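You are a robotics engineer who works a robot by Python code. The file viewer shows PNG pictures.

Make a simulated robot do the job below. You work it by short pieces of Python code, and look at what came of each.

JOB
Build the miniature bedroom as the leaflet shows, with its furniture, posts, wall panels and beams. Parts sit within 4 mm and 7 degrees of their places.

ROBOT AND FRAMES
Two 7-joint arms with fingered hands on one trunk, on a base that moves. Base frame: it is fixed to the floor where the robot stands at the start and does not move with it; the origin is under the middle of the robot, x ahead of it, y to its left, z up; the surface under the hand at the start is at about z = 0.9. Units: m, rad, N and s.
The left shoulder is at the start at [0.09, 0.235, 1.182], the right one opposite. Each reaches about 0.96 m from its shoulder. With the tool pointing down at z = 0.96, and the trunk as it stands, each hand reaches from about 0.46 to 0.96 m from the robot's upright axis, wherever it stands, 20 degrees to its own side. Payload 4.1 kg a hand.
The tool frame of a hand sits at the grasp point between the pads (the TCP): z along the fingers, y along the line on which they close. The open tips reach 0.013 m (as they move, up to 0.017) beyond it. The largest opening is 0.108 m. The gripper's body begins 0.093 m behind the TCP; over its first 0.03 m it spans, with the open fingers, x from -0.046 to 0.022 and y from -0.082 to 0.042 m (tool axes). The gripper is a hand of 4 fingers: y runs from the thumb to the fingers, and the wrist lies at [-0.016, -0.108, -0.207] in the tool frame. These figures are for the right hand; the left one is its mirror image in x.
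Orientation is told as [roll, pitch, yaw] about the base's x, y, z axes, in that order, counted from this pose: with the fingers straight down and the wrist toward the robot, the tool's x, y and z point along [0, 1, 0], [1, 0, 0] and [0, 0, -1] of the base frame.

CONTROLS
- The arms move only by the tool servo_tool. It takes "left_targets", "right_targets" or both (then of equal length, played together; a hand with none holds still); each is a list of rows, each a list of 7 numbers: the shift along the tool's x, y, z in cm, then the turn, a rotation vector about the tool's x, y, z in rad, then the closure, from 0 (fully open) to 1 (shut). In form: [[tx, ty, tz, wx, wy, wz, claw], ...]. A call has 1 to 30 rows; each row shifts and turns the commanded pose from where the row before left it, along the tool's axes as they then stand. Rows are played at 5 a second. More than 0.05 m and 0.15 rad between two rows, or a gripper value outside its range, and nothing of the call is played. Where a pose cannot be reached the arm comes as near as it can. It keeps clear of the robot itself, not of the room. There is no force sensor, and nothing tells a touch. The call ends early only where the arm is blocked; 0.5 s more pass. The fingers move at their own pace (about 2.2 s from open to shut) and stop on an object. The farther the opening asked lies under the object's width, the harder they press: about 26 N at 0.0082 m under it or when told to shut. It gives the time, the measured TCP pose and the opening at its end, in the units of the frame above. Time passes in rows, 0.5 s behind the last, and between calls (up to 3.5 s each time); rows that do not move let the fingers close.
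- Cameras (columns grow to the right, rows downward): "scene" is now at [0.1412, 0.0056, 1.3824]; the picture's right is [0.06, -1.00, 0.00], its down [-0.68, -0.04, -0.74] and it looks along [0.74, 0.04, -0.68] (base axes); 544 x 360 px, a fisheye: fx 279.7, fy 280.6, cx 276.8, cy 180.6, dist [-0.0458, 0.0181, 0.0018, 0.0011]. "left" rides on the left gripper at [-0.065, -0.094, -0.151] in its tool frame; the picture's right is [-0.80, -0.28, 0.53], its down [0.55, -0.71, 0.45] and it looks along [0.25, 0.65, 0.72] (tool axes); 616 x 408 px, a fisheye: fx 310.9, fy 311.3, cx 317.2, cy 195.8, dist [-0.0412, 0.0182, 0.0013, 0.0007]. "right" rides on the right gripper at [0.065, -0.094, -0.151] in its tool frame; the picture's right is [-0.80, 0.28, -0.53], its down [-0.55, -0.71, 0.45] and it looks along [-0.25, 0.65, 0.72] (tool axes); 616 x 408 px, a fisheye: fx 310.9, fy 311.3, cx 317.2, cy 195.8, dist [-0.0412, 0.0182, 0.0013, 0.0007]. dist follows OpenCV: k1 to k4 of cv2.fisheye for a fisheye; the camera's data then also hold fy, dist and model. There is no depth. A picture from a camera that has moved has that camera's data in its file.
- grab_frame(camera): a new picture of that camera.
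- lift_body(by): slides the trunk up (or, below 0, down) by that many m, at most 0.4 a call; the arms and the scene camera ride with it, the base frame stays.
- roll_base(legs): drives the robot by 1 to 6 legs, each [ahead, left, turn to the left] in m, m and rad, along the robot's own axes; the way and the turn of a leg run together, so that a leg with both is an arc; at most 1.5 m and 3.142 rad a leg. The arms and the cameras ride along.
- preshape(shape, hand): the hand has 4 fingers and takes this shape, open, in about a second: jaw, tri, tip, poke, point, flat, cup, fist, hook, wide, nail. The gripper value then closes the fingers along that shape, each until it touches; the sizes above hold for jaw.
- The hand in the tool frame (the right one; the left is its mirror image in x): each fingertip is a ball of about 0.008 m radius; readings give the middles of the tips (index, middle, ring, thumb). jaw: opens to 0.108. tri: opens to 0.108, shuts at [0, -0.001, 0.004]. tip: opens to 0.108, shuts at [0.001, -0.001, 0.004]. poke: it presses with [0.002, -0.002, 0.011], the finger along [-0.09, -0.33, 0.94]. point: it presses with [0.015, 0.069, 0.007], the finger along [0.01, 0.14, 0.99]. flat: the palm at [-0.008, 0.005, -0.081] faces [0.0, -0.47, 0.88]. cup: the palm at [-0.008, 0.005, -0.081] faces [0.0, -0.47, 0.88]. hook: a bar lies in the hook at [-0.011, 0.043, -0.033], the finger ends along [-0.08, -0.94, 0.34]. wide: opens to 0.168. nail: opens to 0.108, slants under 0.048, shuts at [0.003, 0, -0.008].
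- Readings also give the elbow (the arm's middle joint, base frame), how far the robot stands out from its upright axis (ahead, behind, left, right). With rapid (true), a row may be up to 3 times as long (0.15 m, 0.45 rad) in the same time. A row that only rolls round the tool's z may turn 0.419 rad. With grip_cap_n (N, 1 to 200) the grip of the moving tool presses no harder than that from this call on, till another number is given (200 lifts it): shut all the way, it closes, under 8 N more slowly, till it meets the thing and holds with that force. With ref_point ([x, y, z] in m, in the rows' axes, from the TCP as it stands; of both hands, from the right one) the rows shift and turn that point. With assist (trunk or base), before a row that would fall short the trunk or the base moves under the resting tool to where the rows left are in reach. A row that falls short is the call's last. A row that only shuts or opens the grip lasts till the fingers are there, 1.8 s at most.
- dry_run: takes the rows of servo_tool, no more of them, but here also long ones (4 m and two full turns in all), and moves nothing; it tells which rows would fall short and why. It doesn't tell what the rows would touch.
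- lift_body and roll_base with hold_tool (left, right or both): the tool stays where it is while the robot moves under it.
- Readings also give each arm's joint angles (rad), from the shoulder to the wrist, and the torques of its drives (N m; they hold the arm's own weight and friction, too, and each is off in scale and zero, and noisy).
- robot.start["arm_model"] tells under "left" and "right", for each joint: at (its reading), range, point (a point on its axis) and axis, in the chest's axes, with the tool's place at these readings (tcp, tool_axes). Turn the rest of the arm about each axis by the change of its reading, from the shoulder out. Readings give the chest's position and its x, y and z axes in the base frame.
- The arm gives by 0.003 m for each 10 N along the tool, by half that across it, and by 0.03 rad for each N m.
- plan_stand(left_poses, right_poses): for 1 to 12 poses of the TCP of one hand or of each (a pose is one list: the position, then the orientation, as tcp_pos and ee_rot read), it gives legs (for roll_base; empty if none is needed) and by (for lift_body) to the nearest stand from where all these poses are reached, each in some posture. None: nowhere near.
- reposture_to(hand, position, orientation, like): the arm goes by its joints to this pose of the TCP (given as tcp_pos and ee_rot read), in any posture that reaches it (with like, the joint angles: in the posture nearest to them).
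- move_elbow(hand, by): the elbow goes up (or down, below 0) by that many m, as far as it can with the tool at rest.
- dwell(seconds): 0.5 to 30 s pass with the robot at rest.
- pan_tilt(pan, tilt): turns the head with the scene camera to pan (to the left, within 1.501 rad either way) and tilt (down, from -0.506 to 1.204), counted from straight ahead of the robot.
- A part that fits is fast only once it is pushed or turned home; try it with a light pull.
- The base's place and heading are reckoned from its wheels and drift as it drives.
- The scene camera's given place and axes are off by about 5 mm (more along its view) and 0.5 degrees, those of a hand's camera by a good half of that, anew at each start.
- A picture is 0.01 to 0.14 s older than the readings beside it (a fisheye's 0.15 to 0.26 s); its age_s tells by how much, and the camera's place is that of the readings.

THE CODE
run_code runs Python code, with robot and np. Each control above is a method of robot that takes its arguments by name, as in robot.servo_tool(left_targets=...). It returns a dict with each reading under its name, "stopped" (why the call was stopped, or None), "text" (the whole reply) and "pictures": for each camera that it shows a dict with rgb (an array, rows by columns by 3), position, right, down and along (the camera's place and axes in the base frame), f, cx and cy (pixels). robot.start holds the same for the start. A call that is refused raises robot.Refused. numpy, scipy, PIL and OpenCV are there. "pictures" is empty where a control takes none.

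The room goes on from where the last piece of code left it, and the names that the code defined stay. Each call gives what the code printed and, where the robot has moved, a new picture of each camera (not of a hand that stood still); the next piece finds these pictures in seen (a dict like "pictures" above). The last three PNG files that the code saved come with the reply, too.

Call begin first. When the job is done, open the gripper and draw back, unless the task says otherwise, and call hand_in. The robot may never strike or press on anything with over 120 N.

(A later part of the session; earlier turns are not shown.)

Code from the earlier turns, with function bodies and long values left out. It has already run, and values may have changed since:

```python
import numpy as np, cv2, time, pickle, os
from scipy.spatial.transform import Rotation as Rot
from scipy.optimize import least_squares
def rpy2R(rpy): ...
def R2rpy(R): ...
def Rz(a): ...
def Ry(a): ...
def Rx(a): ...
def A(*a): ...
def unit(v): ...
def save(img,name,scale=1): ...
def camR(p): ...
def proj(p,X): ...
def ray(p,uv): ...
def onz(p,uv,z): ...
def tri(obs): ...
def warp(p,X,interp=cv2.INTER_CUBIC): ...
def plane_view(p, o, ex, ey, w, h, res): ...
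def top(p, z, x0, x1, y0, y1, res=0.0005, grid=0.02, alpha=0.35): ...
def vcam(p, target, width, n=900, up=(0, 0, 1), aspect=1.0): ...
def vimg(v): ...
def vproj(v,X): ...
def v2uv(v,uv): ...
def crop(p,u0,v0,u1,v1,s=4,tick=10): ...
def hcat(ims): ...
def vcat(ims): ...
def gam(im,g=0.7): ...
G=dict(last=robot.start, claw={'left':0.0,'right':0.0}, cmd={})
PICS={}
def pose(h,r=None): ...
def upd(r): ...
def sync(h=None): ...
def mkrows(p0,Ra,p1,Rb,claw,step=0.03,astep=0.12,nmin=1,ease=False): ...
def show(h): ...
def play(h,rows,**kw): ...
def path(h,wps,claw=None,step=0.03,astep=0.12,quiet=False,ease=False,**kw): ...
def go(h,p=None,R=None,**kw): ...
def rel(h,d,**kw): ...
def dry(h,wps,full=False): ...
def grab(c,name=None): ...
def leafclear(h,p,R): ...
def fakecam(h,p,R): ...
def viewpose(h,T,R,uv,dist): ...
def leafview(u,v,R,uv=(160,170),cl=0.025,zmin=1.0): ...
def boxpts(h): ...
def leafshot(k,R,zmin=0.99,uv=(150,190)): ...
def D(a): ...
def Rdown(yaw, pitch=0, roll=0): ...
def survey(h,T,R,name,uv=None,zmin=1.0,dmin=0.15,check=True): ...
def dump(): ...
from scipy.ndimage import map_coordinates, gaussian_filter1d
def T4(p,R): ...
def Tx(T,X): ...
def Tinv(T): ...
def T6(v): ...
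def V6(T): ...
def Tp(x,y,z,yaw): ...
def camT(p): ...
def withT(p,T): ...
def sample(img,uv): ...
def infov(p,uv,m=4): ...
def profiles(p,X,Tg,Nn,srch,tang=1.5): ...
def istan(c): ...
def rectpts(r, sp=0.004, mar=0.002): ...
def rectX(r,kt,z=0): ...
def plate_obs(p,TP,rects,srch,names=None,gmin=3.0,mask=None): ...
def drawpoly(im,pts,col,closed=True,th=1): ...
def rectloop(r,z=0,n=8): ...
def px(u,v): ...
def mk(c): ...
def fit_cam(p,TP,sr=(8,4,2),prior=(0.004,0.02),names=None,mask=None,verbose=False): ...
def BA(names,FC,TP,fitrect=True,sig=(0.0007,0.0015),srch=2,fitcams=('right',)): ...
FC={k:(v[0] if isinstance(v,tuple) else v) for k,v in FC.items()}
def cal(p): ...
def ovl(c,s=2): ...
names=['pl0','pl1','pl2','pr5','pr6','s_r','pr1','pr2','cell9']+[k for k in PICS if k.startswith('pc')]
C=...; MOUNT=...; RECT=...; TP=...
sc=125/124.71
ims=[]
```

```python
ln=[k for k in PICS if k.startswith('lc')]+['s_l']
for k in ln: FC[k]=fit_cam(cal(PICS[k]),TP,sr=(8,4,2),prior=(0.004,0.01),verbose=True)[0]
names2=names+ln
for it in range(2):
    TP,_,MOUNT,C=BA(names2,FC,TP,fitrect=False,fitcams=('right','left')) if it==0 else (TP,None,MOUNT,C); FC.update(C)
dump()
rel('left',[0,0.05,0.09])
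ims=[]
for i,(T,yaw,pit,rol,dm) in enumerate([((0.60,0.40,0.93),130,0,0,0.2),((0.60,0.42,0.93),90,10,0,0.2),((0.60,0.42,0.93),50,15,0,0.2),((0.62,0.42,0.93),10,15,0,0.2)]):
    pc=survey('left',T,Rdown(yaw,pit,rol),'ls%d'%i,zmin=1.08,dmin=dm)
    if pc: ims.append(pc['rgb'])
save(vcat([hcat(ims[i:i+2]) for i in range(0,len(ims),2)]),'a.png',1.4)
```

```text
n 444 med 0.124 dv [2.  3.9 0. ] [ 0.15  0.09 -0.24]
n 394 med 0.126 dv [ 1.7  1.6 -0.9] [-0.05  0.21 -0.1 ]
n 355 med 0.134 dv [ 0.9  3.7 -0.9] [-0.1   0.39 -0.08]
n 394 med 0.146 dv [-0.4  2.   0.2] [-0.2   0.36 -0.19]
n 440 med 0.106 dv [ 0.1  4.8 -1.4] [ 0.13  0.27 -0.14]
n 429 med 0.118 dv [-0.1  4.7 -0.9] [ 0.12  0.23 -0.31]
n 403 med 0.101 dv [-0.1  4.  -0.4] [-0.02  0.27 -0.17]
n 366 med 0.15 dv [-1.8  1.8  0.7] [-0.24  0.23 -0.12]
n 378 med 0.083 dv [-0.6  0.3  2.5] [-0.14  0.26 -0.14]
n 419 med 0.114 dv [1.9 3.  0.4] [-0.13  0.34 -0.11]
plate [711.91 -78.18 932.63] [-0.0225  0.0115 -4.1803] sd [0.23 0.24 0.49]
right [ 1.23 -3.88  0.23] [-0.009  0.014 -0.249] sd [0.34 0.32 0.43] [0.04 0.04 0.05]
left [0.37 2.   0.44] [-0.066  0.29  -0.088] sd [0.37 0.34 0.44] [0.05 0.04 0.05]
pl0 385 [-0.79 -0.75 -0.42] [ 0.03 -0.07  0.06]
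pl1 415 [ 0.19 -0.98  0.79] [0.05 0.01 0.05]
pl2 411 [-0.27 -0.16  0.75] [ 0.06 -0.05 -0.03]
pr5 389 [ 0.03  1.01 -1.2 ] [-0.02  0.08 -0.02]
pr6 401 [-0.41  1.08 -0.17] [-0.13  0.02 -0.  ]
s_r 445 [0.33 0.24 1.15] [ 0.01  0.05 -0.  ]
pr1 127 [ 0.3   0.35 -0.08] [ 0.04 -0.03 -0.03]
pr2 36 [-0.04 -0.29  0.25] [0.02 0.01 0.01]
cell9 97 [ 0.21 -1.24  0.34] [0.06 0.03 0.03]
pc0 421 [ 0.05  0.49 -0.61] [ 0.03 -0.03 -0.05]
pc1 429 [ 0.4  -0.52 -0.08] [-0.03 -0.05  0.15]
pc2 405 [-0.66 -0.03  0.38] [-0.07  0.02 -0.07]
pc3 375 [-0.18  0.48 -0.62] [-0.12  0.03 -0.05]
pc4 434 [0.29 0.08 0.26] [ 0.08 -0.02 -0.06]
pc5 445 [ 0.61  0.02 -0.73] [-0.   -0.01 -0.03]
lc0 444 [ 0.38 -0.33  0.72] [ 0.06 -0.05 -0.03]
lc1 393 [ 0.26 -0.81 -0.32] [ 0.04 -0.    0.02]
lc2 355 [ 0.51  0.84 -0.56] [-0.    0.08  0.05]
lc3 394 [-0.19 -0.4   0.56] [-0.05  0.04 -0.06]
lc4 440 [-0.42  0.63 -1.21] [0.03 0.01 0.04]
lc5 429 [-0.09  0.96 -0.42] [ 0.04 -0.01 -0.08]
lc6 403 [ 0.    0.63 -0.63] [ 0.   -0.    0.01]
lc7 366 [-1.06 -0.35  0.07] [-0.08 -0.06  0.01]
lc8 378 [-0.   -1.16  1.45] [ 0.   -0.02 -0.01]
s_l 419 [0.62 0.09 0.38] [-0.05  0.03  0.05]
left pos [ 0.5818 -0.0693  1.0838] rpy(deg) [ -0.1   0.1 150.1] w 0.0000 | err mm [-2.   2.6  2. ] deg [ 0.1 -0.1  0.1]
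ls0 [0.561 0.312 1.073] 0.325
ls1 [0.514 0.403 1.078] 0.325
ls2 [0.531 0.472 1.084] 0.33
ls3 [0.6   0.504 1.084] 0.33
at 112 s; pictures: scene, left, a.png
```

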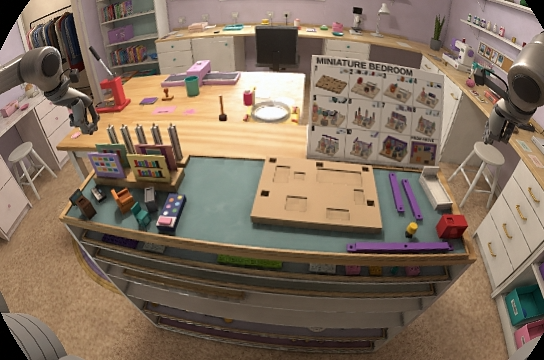

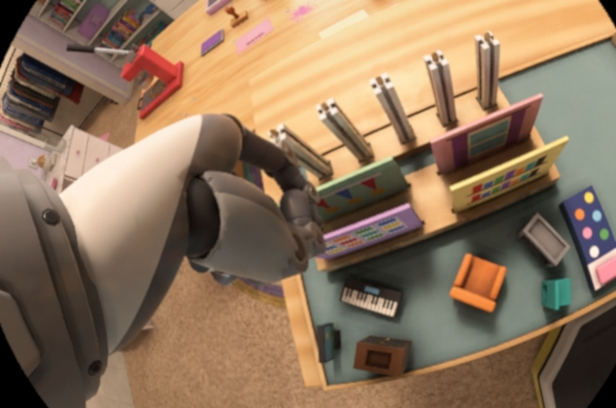

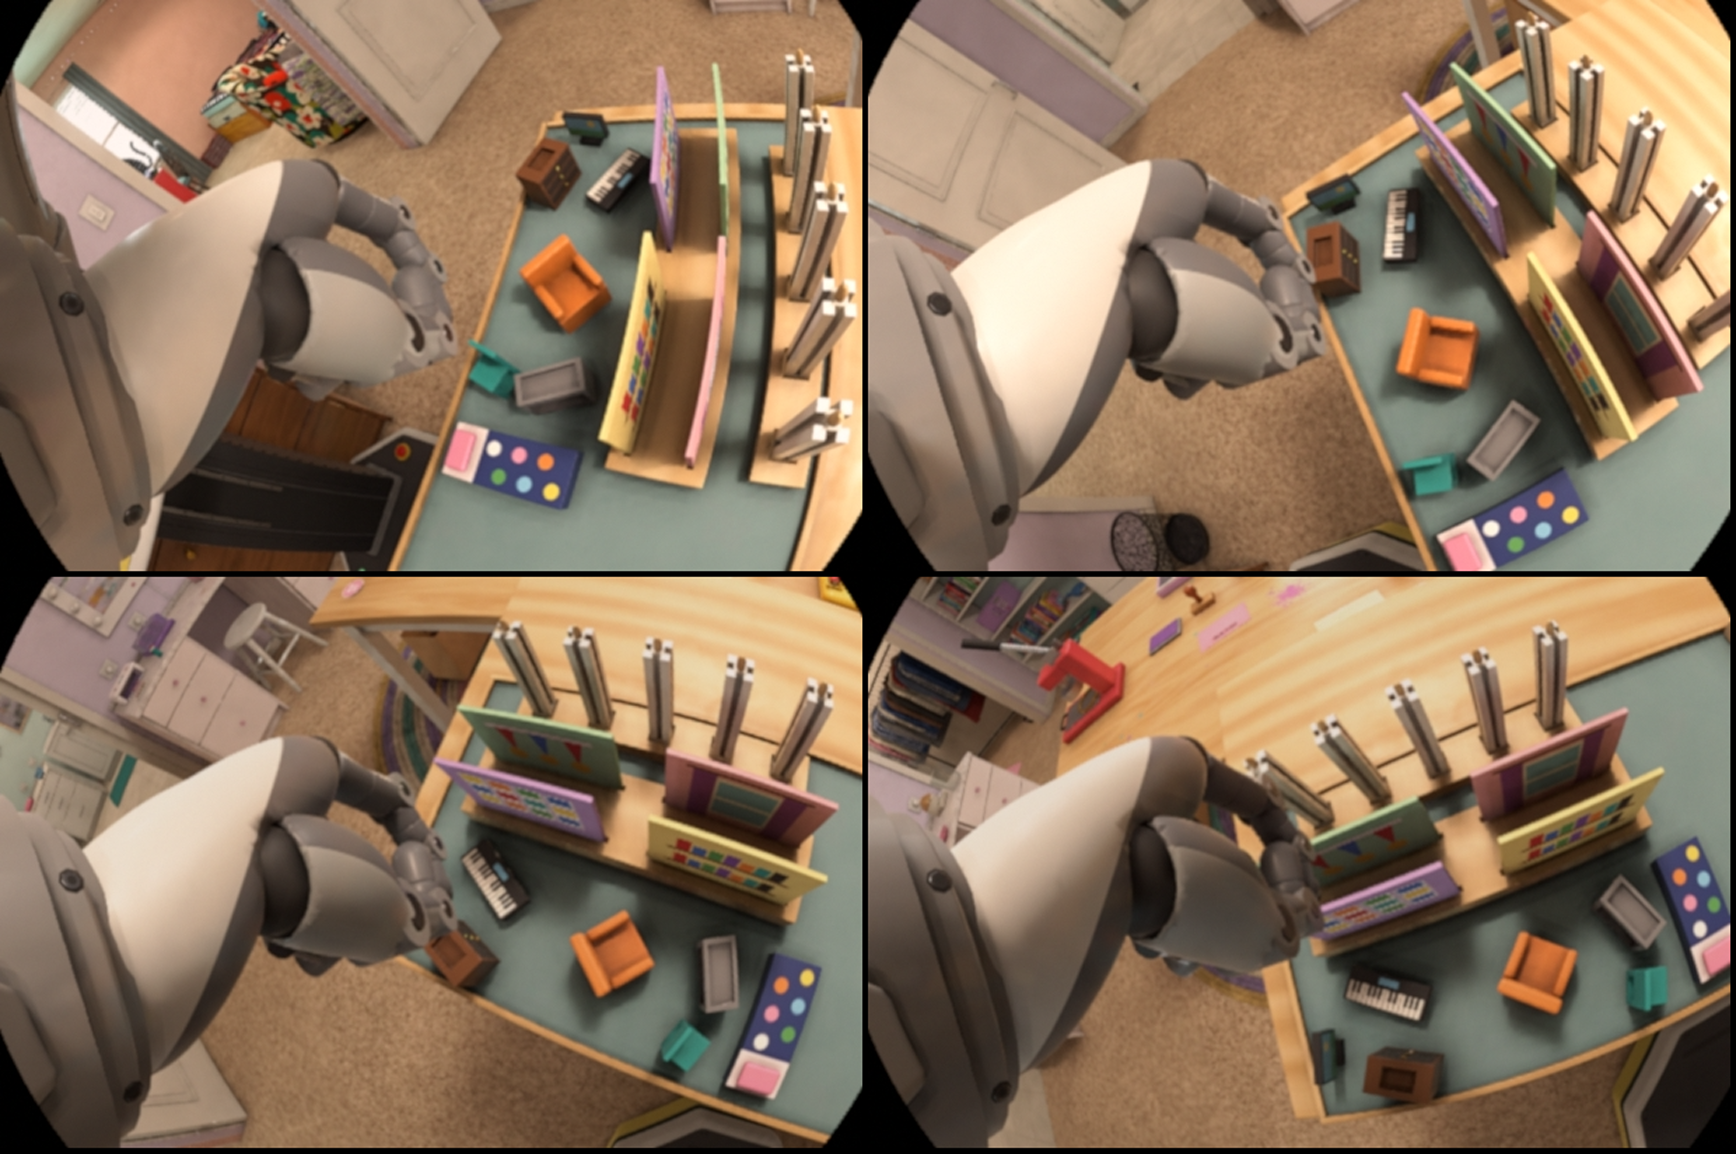

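```python
def CAM(k):
    if k not in FC: FC[k]=cal(PICS[k])
    return FC[k]
VV={}
def views(keys,T,width,n=500,g=0.8,cols=3,draw=None,up=(0,0,1),ticks=True):
    ims=[]
    for i,k in enumerate(keys):
        c=CAM(k) if isinstance(k,str) else k
        a=unit(np.array(T)-c['position']); u=up if abs(a@np.array(up))<0.97 else (1,0,0)
        v=vcam(c,T,width,n,up=u); im=gam(vimg(v),g); VV[i]=v
        if draw: draw(im,v)
        if ticks:
            for t in range(50,n,50):
                cv2.line(im,(t,0),(t,5),(255,255,0),1); cv2.line(im,(0,t),(5,t),(255,255,0),1)
                if t%100==0: cv2.putText(im,str(t),(t-10,16),0,0.35,(255,255,0),1,cv2.LINE_AA); cv2.putText(im,str(t),(7,t+4),0,0.35,(255,255,0),1,cv2.LINE_AA)
        cv2.putText(im,'%d %s'%(i,k if isinstance(k,str) else ''),(5,n-8),0,0.5,(255,255,255),1,cv2.LINE_AA)
        ims.append(np.pad(im,((0,0),(0,0),(0,0))))
    rows=[np.hstack(ims[i:i+cols]) for i in range(0,len(ims),cols)]
    w=max(r.shape[1] for r in rows)
    return np.vstack([np.pad(r,((0,0),(0,w-r.shape[1]),(0,0))) for r in rows])
def clk(*pts,cols=3):
    # pts in mosaic pixel coordinates
    ob=[]; n=VV[0]['n']
    for (u,v) in pts:
        i=int(v//n)*cols+int(u//n); ob.append((VV[i]['p'],v2uv(VV[i],[u%n,v%n])))
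    X,e=tri(ob); return X,np.round(e,1)
save(views(['pr1','pr2','pr3','pr4','pc4','pr6'],(0.51,-0.385,0.935),0.12),'a.png')
```

```text
at 112 s; pictures: a.png
```

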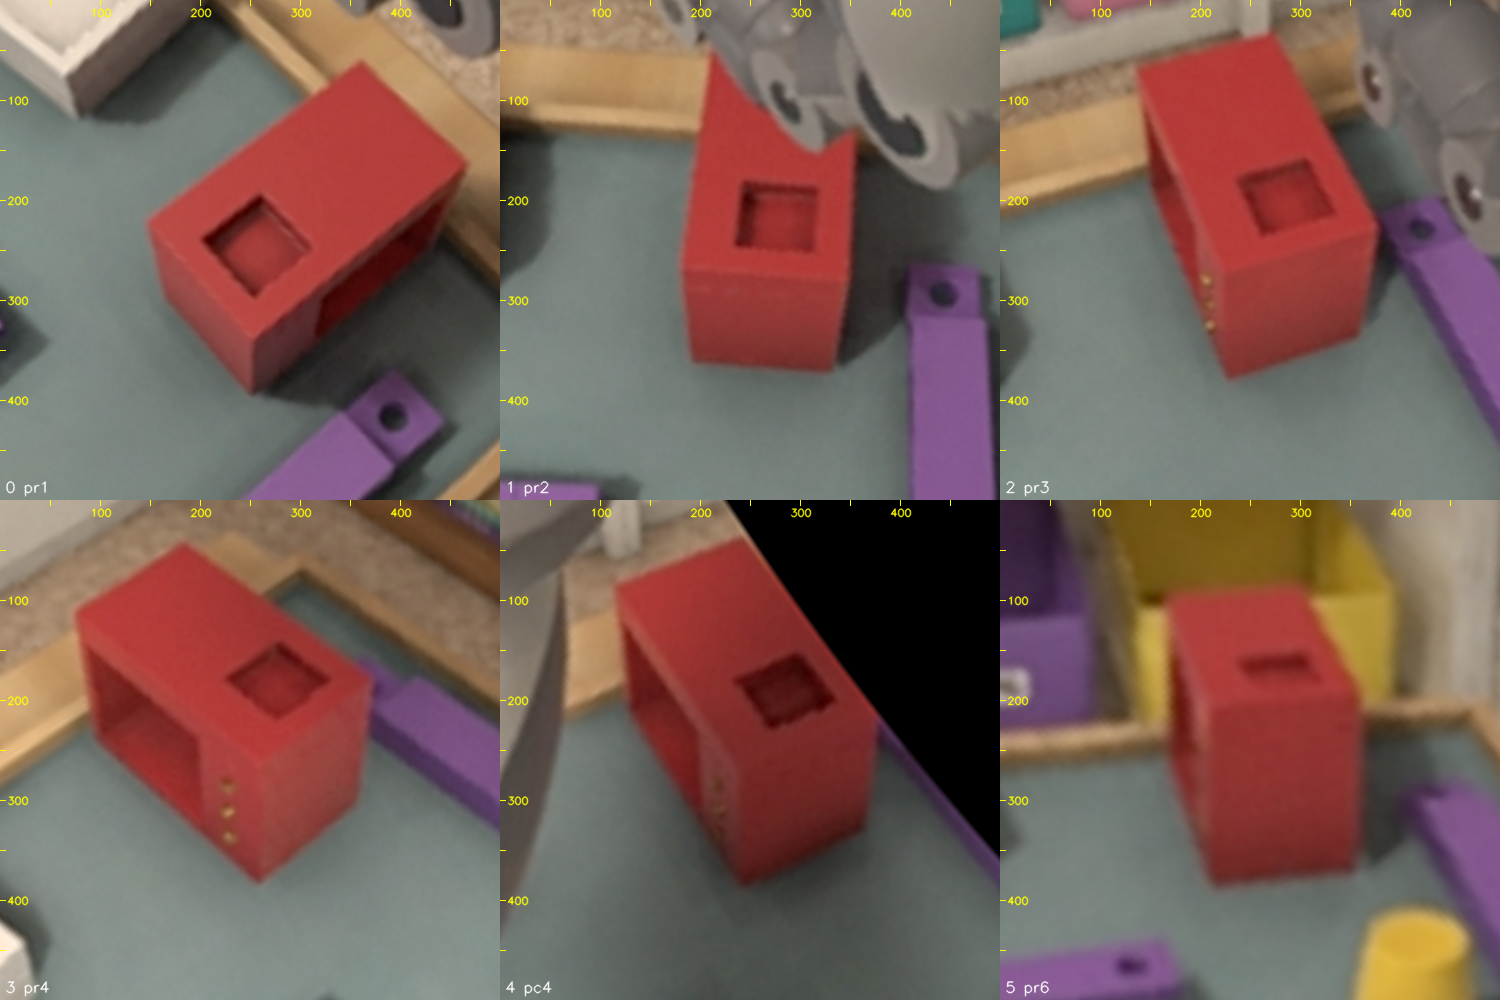

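```python
for nm,pts in dict(tFR=[(147,222),(681,266),(1224,264),(260,760),(737,730)],tNR=[(255,336),(850,281),(1378,226),(371,680),(877,711)],tFL=[(361,59),(1136,69),(76,611),(614,583)],tNL=[(468,163),(1275,35),(184,543),(746,538)],
   bFR=[(693,362),(1228,379),(259,883),(744,887)],bNR=[(253,393),(834,372),(1361,336),(357,802),(865,829)],r1=[(201,240),(736,249),(1257,236),(277,720)],r2=[(311,248),(819,185),(1309,159),(279,642)]).items():
    print(nm,clk(*pts))
lib4=r'''
# a model: dict(P=params, boxes=fn(P)->list of (x0,x1,y0,y1,z0,z1) solids, segs=optional fn(P)->list of (a,b))
def boxsegs(b):
    x0,x1,y0,y1,z0,z1=b; S=[]
    for y in(y0,y1):
        for z in(z0,z1): S.append(((x0,y,z),(x1,y,z)))
    for x in(x0,x1):
        for z in(z0,z1): S.append(((x,y0,z),(x,y1,z)))
    for x in(x0,x1):
        for y in(y0,y1): S.append(((x,y,z0),(x,y,z1)))
    return S
def rsegs(x0,x1,y0,y1,z): return [((x0,y0,z),(x1,y0,z)),((x1,y0,z),(x1,y1,z)),((x1,y1,z),(x0,y1,z)),((x0,y1,z),(x0,y0,z))]
def csegs(cx,cy,z,r,n=12):
    a=np.linspace(0,2*np.pi,n+1); r=r*(1+1/np.cos(np.pi/n))/2
    return [((cx+r*np.cos(a[i]),cy+r*np.sin(a[i]),z),(cx+r*np.cos(a[i+1]),cy+r*np.sin(a[i+1]),z)) for i in range(n)]
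def msegs(M,P=None):
    P=P or M['P']
    S=M['segs'](P) if 'segs' in M else sum([boxsegs(b) for b in M['boxes'](P)],[])
    return np.array(S,float)*0.001
def hidden(X,c,boxes,eps=0.00015):
    d=c-X; hid=np.zeros(len(X),bool); d=np.where(np.abs(d)<1e-9,1e-9,d)
    for b in boxes:
        b=np.array(b)*0.001; lo=b[0::2]+eps; hi=b[1::2]-eps
        t0=(lo-X)/d; t1=(hi-X)/d
        tn=np.minimum(t0,t1).max(1); tf=np.maximum(t0,t1).min(1)
        hid|=(tn<tf)&(tf>0)&(tn<1)
    return hid
def mpts(M,sp=0.002,mar=0.0012):
    S=msegs(M); I=[];Tt=[]
    for i,(a,b) in enumerate(S):
        L=np.linalg.norm(b-a)
        if L<1e-6: continue
        n=int(max(1,min(30,(L-2*mar)/sp+1)))
        ts=[0.5] if n==1 else np.linspace(mar/L,1-mar/L,n)
        I+=[i]*n; Tt+=list(ts)
    return np.array(I),np.array(Tt)
def mX(S,I,Tt): return S[I,0]+(S[I,1]-S[I,0])*Tt[:,None]
def mvis(M,T,c,X,occ=()):
    v=~hidden(X,Tx(Tinv(T),c['position']),M['boxes'](M['P']))
    for (M2,T2) in occ:
        v&=~hidden(Tx(Tinv(T2)@T,X),Tx(Tinv(T2),c['position']),M2['boxes'](M2['P']))
    return v
def mobs(M,T,c,srch,occ=(),gmin=3.0,gate=None,sel=None):
    S=msegs(M); I,Tt=mpts(M); X=mX(S,I,Tt); v=mvis(M,T,c,X,occ)
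    if sel is not None: v&=sel(X*1000)
    I,Tt,X=I[v],Tt[v],X[v]
    if len(I)==0: return np.zeros((0,7))
    Xw=Tx(T,X); Tg=(S[I,1]-S[I,0])@T[:3,:3].T; Tg/=np.linalg.norm(Tg,axis=1,keepdims=True)
    Nn=np.cross(Tg,Xw-c['position']); Nn/=np.linalg.norm(Nn,axis=1,keepdims=True)+1e-12
    uv,n,s,pr=profiles(c,Xw,Tg,Nn,srch,tang=1.0)
    gv=gaussian_filter1d(pr,1.6,axis=1,order=1)*4
    # luminance carries the sharp detail
    lum=gv@np.array([.3,.59,.11]); g=np.sqrt(lum**2+0.35*((gv-lum[...,None])**2).sum(-1))
    ok=infov(c,uv)&(((Xw-c['position'])@c['along'])>0.02); ob=[]
    mk=c.get('mask'); gate=gate or M.get('gate')
    for j in np.where(ok)[0]:
        if mk is not None and mk[int(uv[j,1]),int(uv[j,0])]: continue
        pk=np.where((g[j,1:-1]>=g[j,:-2])&(g[j,1:-1]>g[j,2:])&(np.abs(s[1:-1])<=srch)&(g[j,1:-1]>gmin))[0]+1
        if gate is not None: pk=[m for m in pk if gate(pr[j,min(m+7,len(s)-1)]) or gate(pr[j,max(m-7,0)])]
        if len(pk)==0: continue
        pk=np.array(pk); m=pk[np.argmax(np.minimum(g[j,pk],25)*np.exp(-0.5*(s[pk]/(0.8*srch))**2))]
        a,b,cc=g[j,m-1:m+2]; ds=0.25*0.5*(a-cc)/(a-2*b+cc-1e-9); q=uv[j]+n[j]*(s[m]+ds)
        ob.append((I[j],Tt[j],q[0],q[1],n[j,0],n[j,1],min(1,g[j,m]/12)))
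    return np.array(ob).reshape(-1,7)
def mfit(M,T,cams,dof='xyw',dims=(),sr=(5,3,2,1.5),occ=(),camfree=0.0005,prior=None,verbose=True,sel=None,pivot=(0,0,0),extra=None):
    # dof letters: x y z (world shifts), u v w (turns about world x,y,z through the pivot, model frame mm)
    cams=[CAM(k) if isinstance(k,str) else k for k in cams]; idx=['xyzuvw'.index(d) for d in dof]
    T0=T.copy(); P0=dict(M['P']); pv=Tx(T0,np.array(pivot)*0.001); nd=len(idx); nq=len(dims); nc=len(cams)
    pr_=np.array(prior if prior is not None else [0.01]*3+[0.2]*3)[idx]
    cf=[camfree*(0.15 if c.get('fixed') else 1) for c in cams]
    def un(x):
        v=np.zeros(6); v[idx]=x[:nd]; R=Rot.from_rotvec(v[3:]).as_matrix()
        Tn=T4(pv+v[:3]+R@(T0[:3,3]-pv),R@T0[:3,:3]); P=dict(P0)
        for i,k in enumerate(dims): P[k]=P0[k]+x[nd+i]*1000
        C=[dict(c,position=c['position']+x[nd+nq+3*i:][:3]) for i,c in enumerate(cams)] if camfree else cams
        return Tn,P,C
    x=np.zeros(nd+nq+(3*nc if camfree else 0))
    for s in sr:
        Tn,P,C=un(x); M2=dict(M,P=P); obs=[mobs(M2,Tn,c,s,occ,sel=sel) for c in C]
        def f(x,raw=False):
            Tn,P,C=un(x); S=msegs(M,P); es=[]
            for c,ob in zip(C,obs):
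                X=Tx(Tn,mX(S,ob[:,0].astype(int),ob[:,1])); e=((proj(c,X)-ob[:,2:4])*ob[:,4:6]).sum(1)
                sg=max(0.3,s*0.25)
                es.append(e if raw else np.sign(e)*np.sqrt(np.log1p((e/sg)**2))*ob[:,6]*0.6)
            if raw: return es
            es+=[x[:nd]/pr_,x[nd:nd+nq]/0.005]
            if camfree: es.append(x[nd+nq:]/np.repeat(cf,3))
            if extra: es.append(extra(Tn))
            return np.concatenate(es)
        o=least_squares(f,x,x_scale=0.001,max_nfev=25); x=o.x
    Tn,P,C=un(x); sd=np.sqrt(np.diag(np.linalg.pinv(o.jac.T@o.jac)))
    if dims: M['P']=P
    if verbose:
        es=f(x,True)
        print('fit',np.round(Tn[:3,3]*1000,1),np.round(np.degrees(Rot.from_matrix(Tn[:3,:3]).as_euler('xyz')),1),'sd',{d:round(float(sd[i]*(1000 if d in 'xyz' else 57.3)),2) for i,d in enumerate(dof)},
              {k:'%.2f(%.2f)'%(P[k],sd[nd+i]*1000) for i,k in enumerate(dims)},'n/med',[(len(e),round(float(np.median(np.abs(e))),2) if len(e) else None) for e in es])
    G['fitcams']=C
    return Tn
def mdraw(items,col=(0,255,0),occ=()):
    def d(im,v):
        for it in items:
            M,T=it[:2]; cl=it[2] if len(it)>2 else col
            S=msegs(M); I,Tt=mpts(M,0.0012,0.0); X=mX(S,I,Tt); vis=mvis(M,T,v['p'],X,occ)
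            for q in vproj(v,Tx(T,X[vis])):
                if abs(q[0])<5000 and abs(q[1])<5000: cv2.circle(im,(int(q[0]*16),int(q[1]*16)),12,cl,-1,cv2.LINE_AA,4)
    return d
def cbox(a,b,z0,z1,cx=0,cy=0): return (cx-a/2,cx+a/2,cy-b/2,cy+b/2,z0,z1)
def yawof(T): return np.degrees(np.arctan2(T[1,0],T[0,0]))
MOD={}; OBJ={}
'''
open('lib4.py','w').write(lib4); exec(lib4)
save(views(['pr1','pr2','pr3','pr4','pc1','pr5'],(0.64,-0.39,0.925),0.16),'a.png')
```

```text
tFR (array([ 0.5231, -0.3675,  0.9617]), array([2.8, 3.4, 0.8, 2.8, 5.1]))
tNR (array([ 0.488 , -0.3665,  0.9562]), array([0.9, 0.8, 1. , 1.3, 0.7]))
tFL (array([ 0.521 , -0.4309,  0.9575]), array([0.3, 0.3, 0.7, 0.4]))
tNL (array([ 0.4854, -0.4295,  0.9565]), array([0.5, 0.6, 1.7, 1.2]))
bFR (array([ 0.5232, -0.3677,  0.9085]), array([0.8, 0.3, 1.3, 0.8]))
bNR (array([ 0.4881, -0.3661,  0.9093]), array([0.6, 0.5, 0.8, 1.2, 0.5]))
r1 (array([ 0.5126, -0.3733,  0.957 ]), array([0.9, 1.3, 0.8, 1.3]))
r2 (array([ 0.4946, -0.3892,  0.9575]), array([0.7, 0.2, 1. , 1.1]))
at 112 s; pictures: a.png
```

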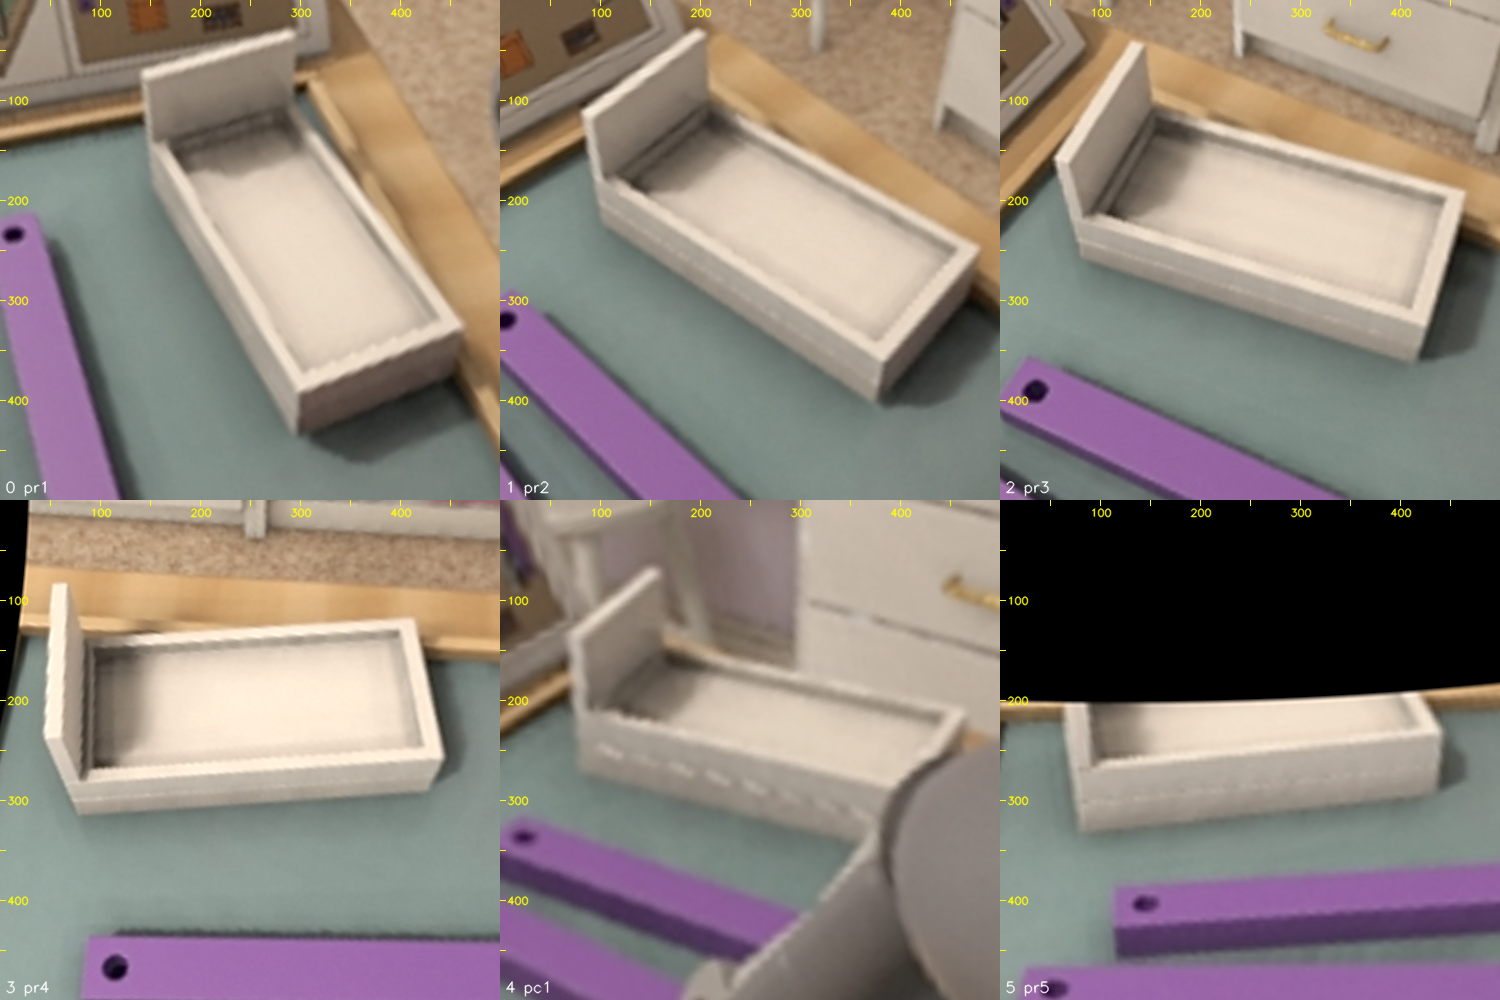

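```python
def polymask(pts):
    m=np.zeros((408,616),np.uint8); cv2.fillPoly(m,[np.array(pts,np.int32)],1); return m>0
FISTM={'right':polymask([(616,180),(570,200),(500,150),(430,118),(385,122),(380,135),(335,148),(305,200),(300,255),(315,300),(355,312),(440,290),(505,375),(510,408),(616,408)]),
       'left':polymask([(0,160),(65,180),(195,108),(240,112),(295,140),(322,195),(332,255),(270,280),(220,290),(185,275),(108,355),(100,408),(0,408)])}
for k,p in PICS.items():
    if k not in('s_r','s_l','leaf0'):
        p['mask']=FISTM[p['cam']]
        if k in FC: FC[k]['mask']=p['mask']
print(clk((298,392),(880,361),(1427,323),(443,757)), clk((300,436),(879,403),(1417,361),(429,790)), clk((464,326),(979,246),(1465,192),(414,620)), clk((142,72),(583,111),(1056,158),(45,740)), clk((153,180),(603,226),(1081,256),(78,815)))
ZM=0.9086
MOD['desk']=dict(P=dict(a=64,b=36,h=48,rx=17,ry=0,ra=17.4,rb=17.4),boxes=lambda P:[cbox(P['a'],P['b'],0,P['h'])],
  segs=lambda P:boxsegs(cbox(P['a'],P['b'],0,P['h']))+rsegs(*cbox(P['ra'],P['rb'],0,0,P['rx'],P['ry'])[:4],P['h']),gate=lambda c:c[0]>1.5*c[1])
OBJ['desk']=mfit(MOD['desk'],Tp(0.5045,-0.3985,ZM,D(88)),['pr1','pr2','pr3','pr4','pc4','pr6'],'xyzw',('a','b','h','rx','ry','ra','rb'))
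save(views(G['fitcams'],(0.505,-0.395,0.935),0.12,draw=mdraw([(MOD['desk'],OBJ['desk'])])),'a.png')
```

```text
(array([ 0.5802, -0.3839,  0.9331]), array([0.8, 1.4, 1. , 1.3])) (array([ 0.5797, -0.3852,  0.9089]), array([0.3, 0.3, 0.7, 0.6])) (array([ 0.5859, -0.437 ,  0.9329]), array([0.4, 0.6, 0.5, 0.5])) (array([ 0.695 , -0.3719,  0.9602]), array([0.3, 0.2, 0.6, 0.6])) (array([ 0.6953, -0.3718,  0.9094]), array([1.1, 1.9, 0.2, 1. ]))
fit [ 504.7 -398.3  909.3] [ 0.   0.  87.7] sd {'x': 0.23, 'y': 0.4, 'z': 0.57, 'w': 0.08} {'a': '63.82(0.19)', 'b': '35.68(0.10)', 'h': '48.10(0.20)', 'rx': '17.04(0.10)', 'ry': '1.84(0.08)', 'ra': '17.26(0.15)', 'rb': '17.42(0.14)'} n/med [(237, 0.16), (148, 0.15), (230, 0.16), (226, 0.19), (184, 0.17), (229, 0.19)]
at 112 s; pictures: a.png
```

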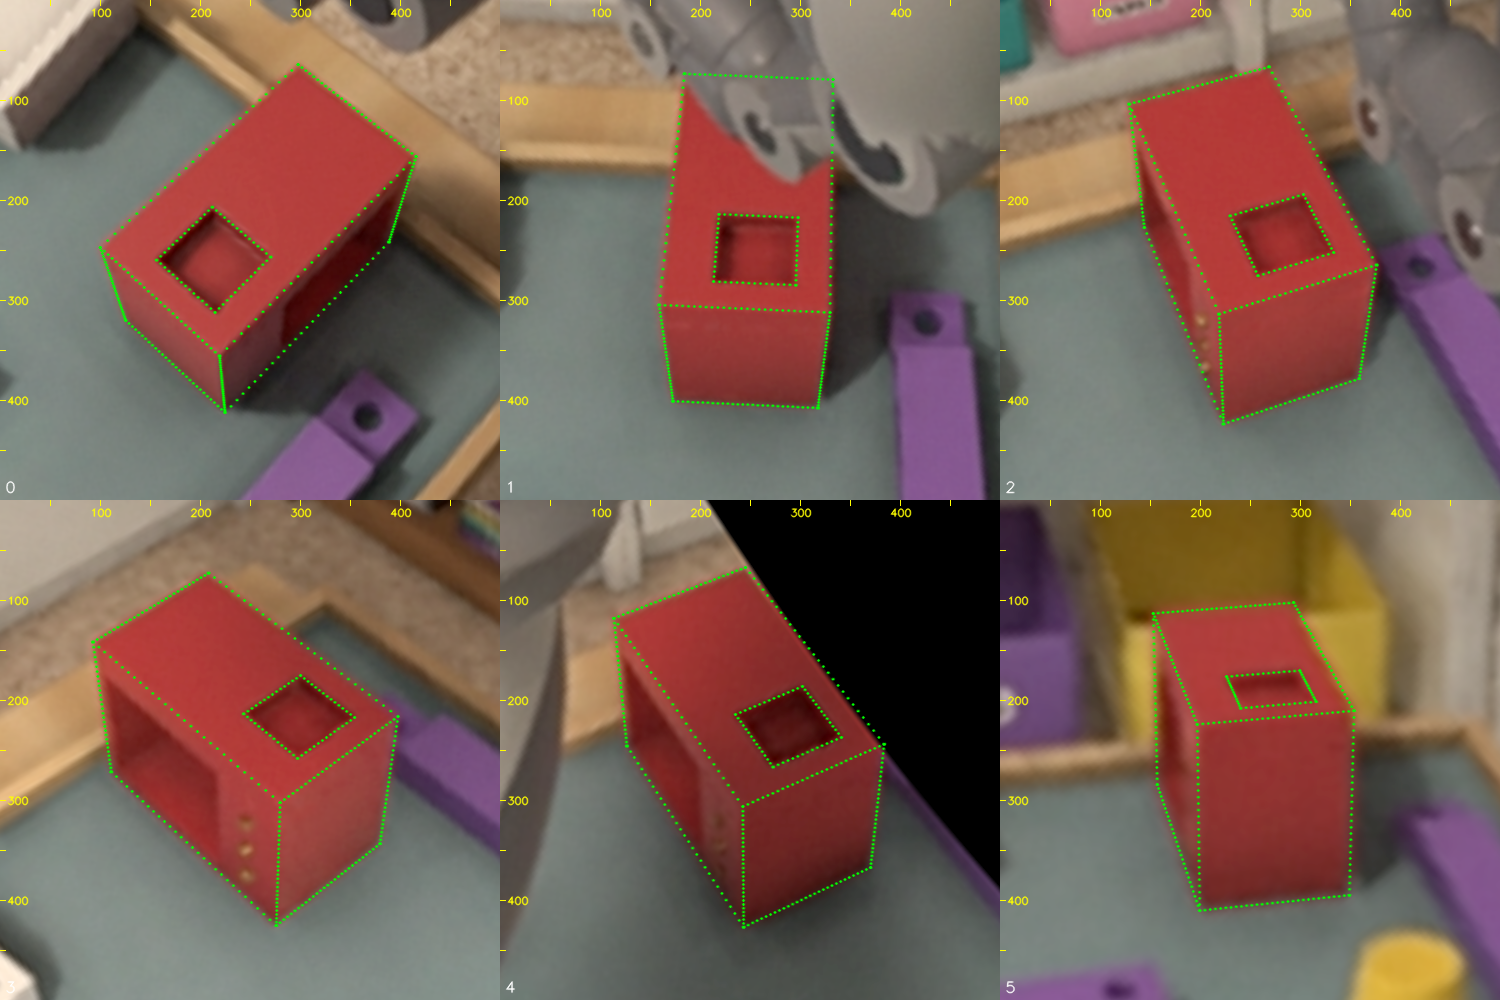

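```python
MOD['desk']['P'].update(a=64,b=36,h=48,rx=17,ry=2,ra=17.4,rb=17.4)
def bedb(P): return [cbox(P['a'],P['b'],0,P['h']),(-P['a']/2,P['a']/2,-P['b']/2,-P['b']/2+P['t'],0,P['H'])]
def beds(P):
    a,b,h,t,H=P['a']/2,P['b']/2,P['h'],P['t'],P['H']; S=rsegs(-a,a,-b,b,0)+rsegs(-a,a,-b,-b+t,H)
    for x in(-a,a): S+=[((x,b,0),(x,b,h)),((x,-b,0),(x,-b,H)),((x,-b+t,h),(x,-b+t,H)),((x,-b+t,h),(x,b,h))]
    S+=[((-a,b,h),(a,b,h))]+rsegs(-P['ra']/2,P['ra']/2,P['r0'],P['r1'],h)
    return S
MOD['bed']=dict(P=dict(a=54,b=116,h=24,t=4,H=51.5,ra=45,r0=-51,r1=53),boxes=bedb,segs=beds)
OBJ['bed']=mfit(MOD['bed'],Tp(0.6405,-0.405,ZM,D(96.2)),['pr1','pr2','pr3','pr4','pc1','pr6'],'xyzw',('a','b','h','t','H','ra','r0','r1'),sr=(3,2,1.5,1.2))
save(views(G['fitcams'],(0.64,-0.405,0.925),0.16,draw=mdraw([(MOD['bed'],OBJ['bed'])])),'a.png')
save(views(['pr1','pr2','pr4','pr5','pr6','pc2'],(0.495,-0.28,0.925),0.07),'b.png')
```

```text
fit [ 640.4 -404.6  909.7] [ 0.   0.  96.2] sd {'x': 0.27, 'y': 0.39, 'z': 0.45, 'w': 0.04} {'a': '54.12(0.12)', 'b': '116.09(0.21)', 'h': '22.61(0.11)', 't': '4.79(0.06)', 'H': '51.04(0.16)', 'ra': '45.49(0.12)', 'r0': '-51.29(0.12)', 'r1': '52.61(0.11)'} n/med [(369, 0.18), (369, 0.1), (346, 0.09), (335, 0.09), (271, 0.2), (249, 0.24)]
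at 112 s; pictures: a.png, b.png
```

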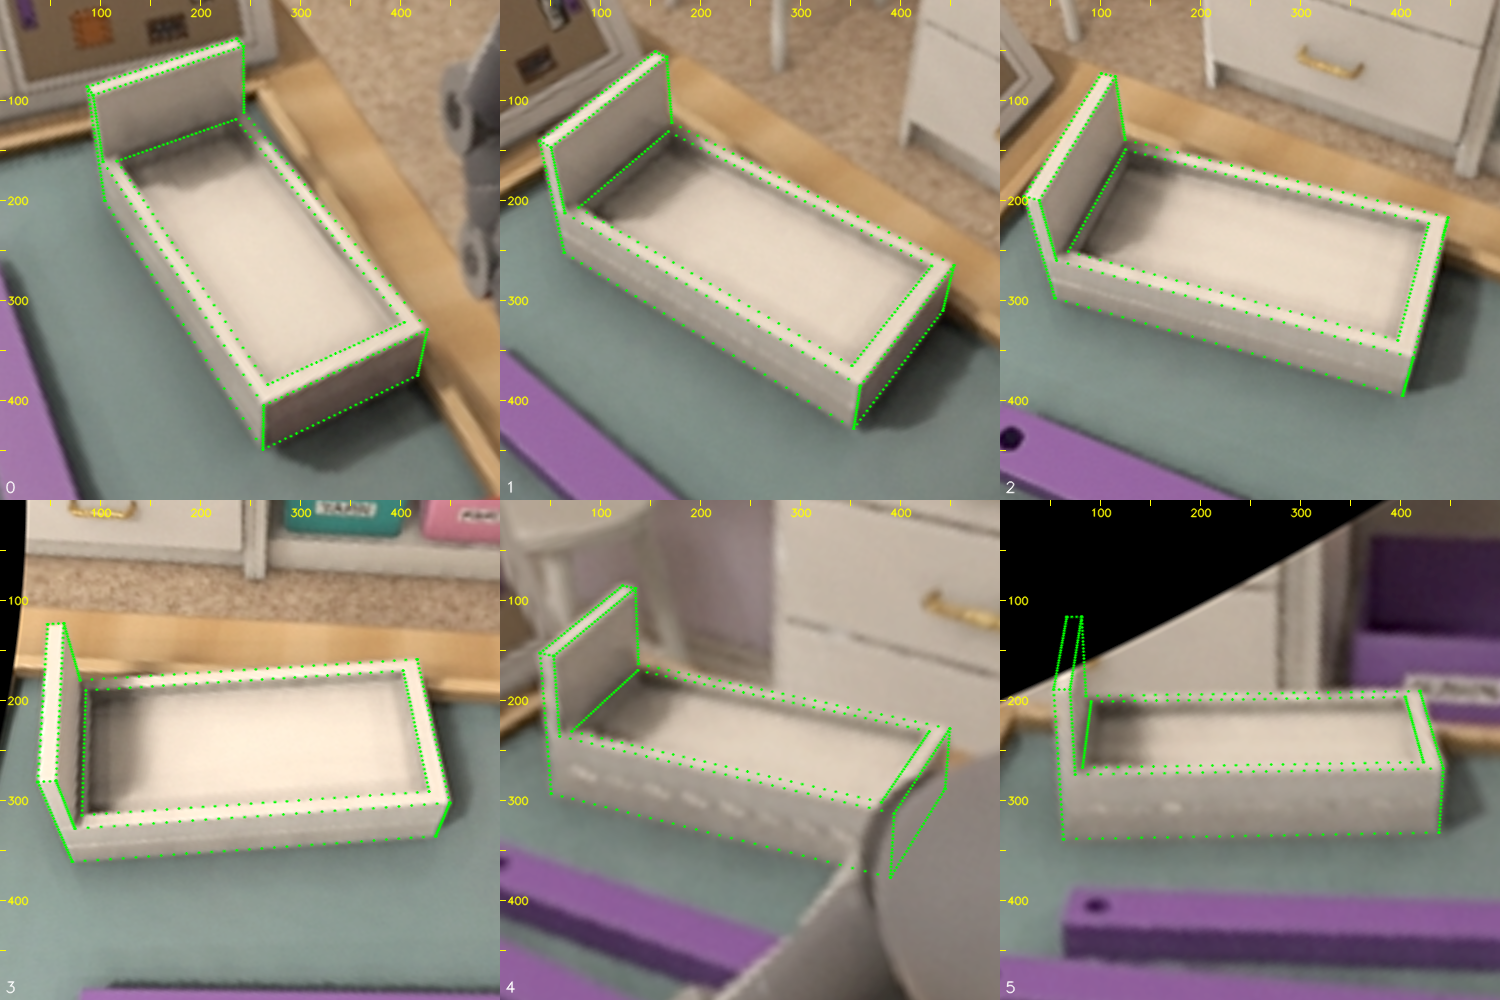

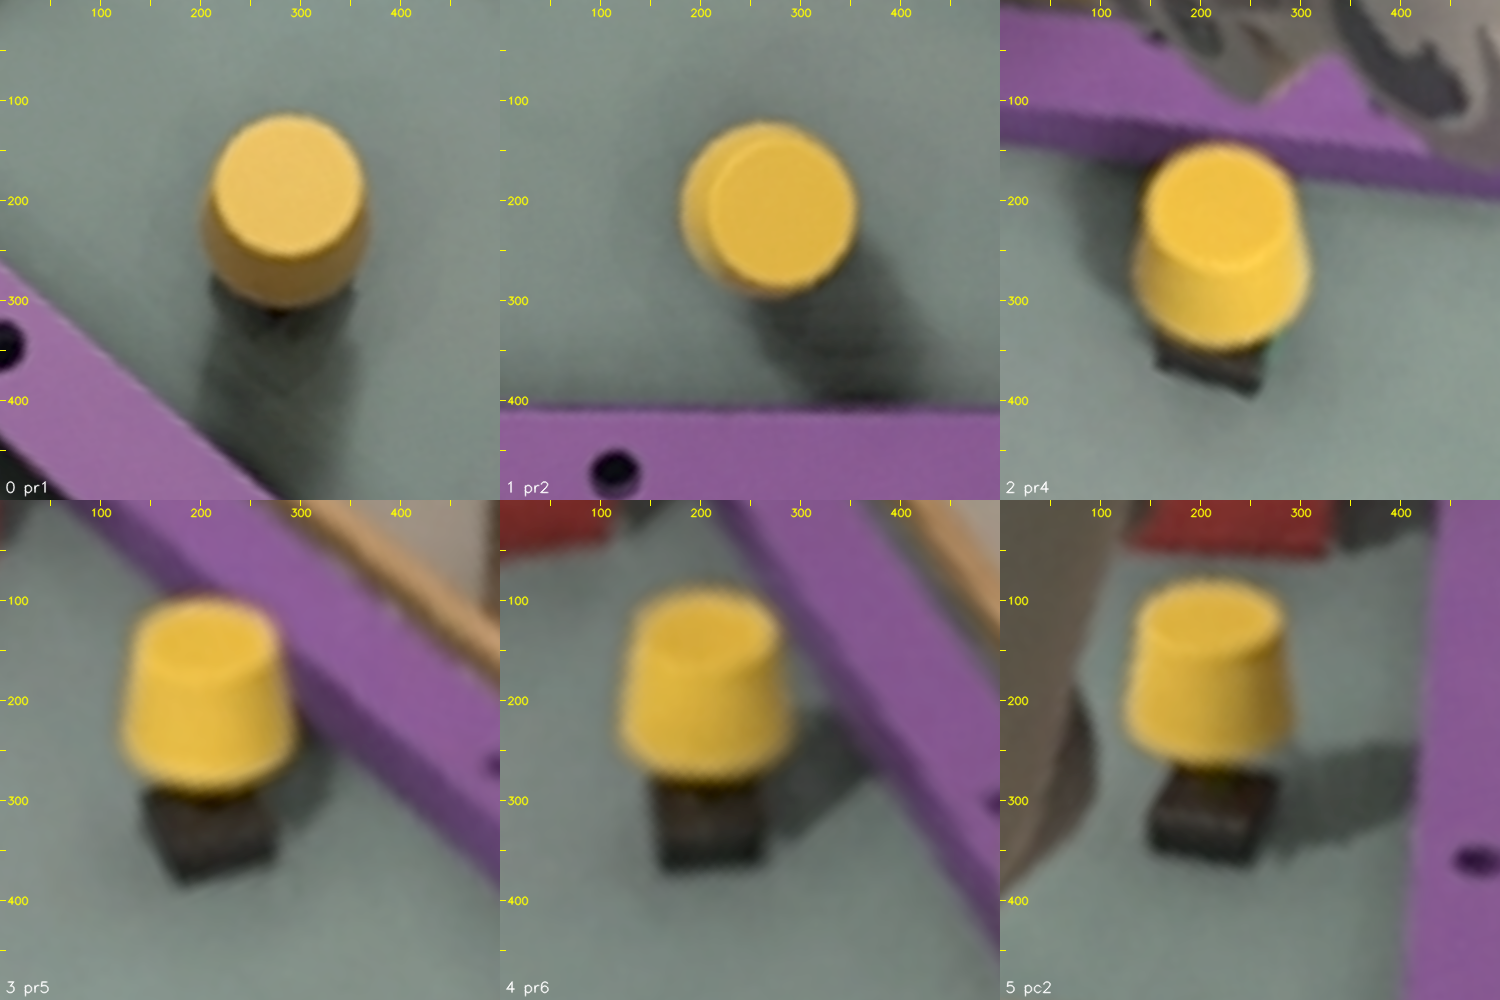

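```python
save(top(CAM('ls3'),0.945,0.46,0.80,0.22,0.62,0.0003,0.02),'a.png')
save(top(CAM('ls1'),0.945,0.46,0.80,0.22,0.62,0.0003,0.02),'b.png')
```

```text
at 112 s; pictures: a.png, b.png
```

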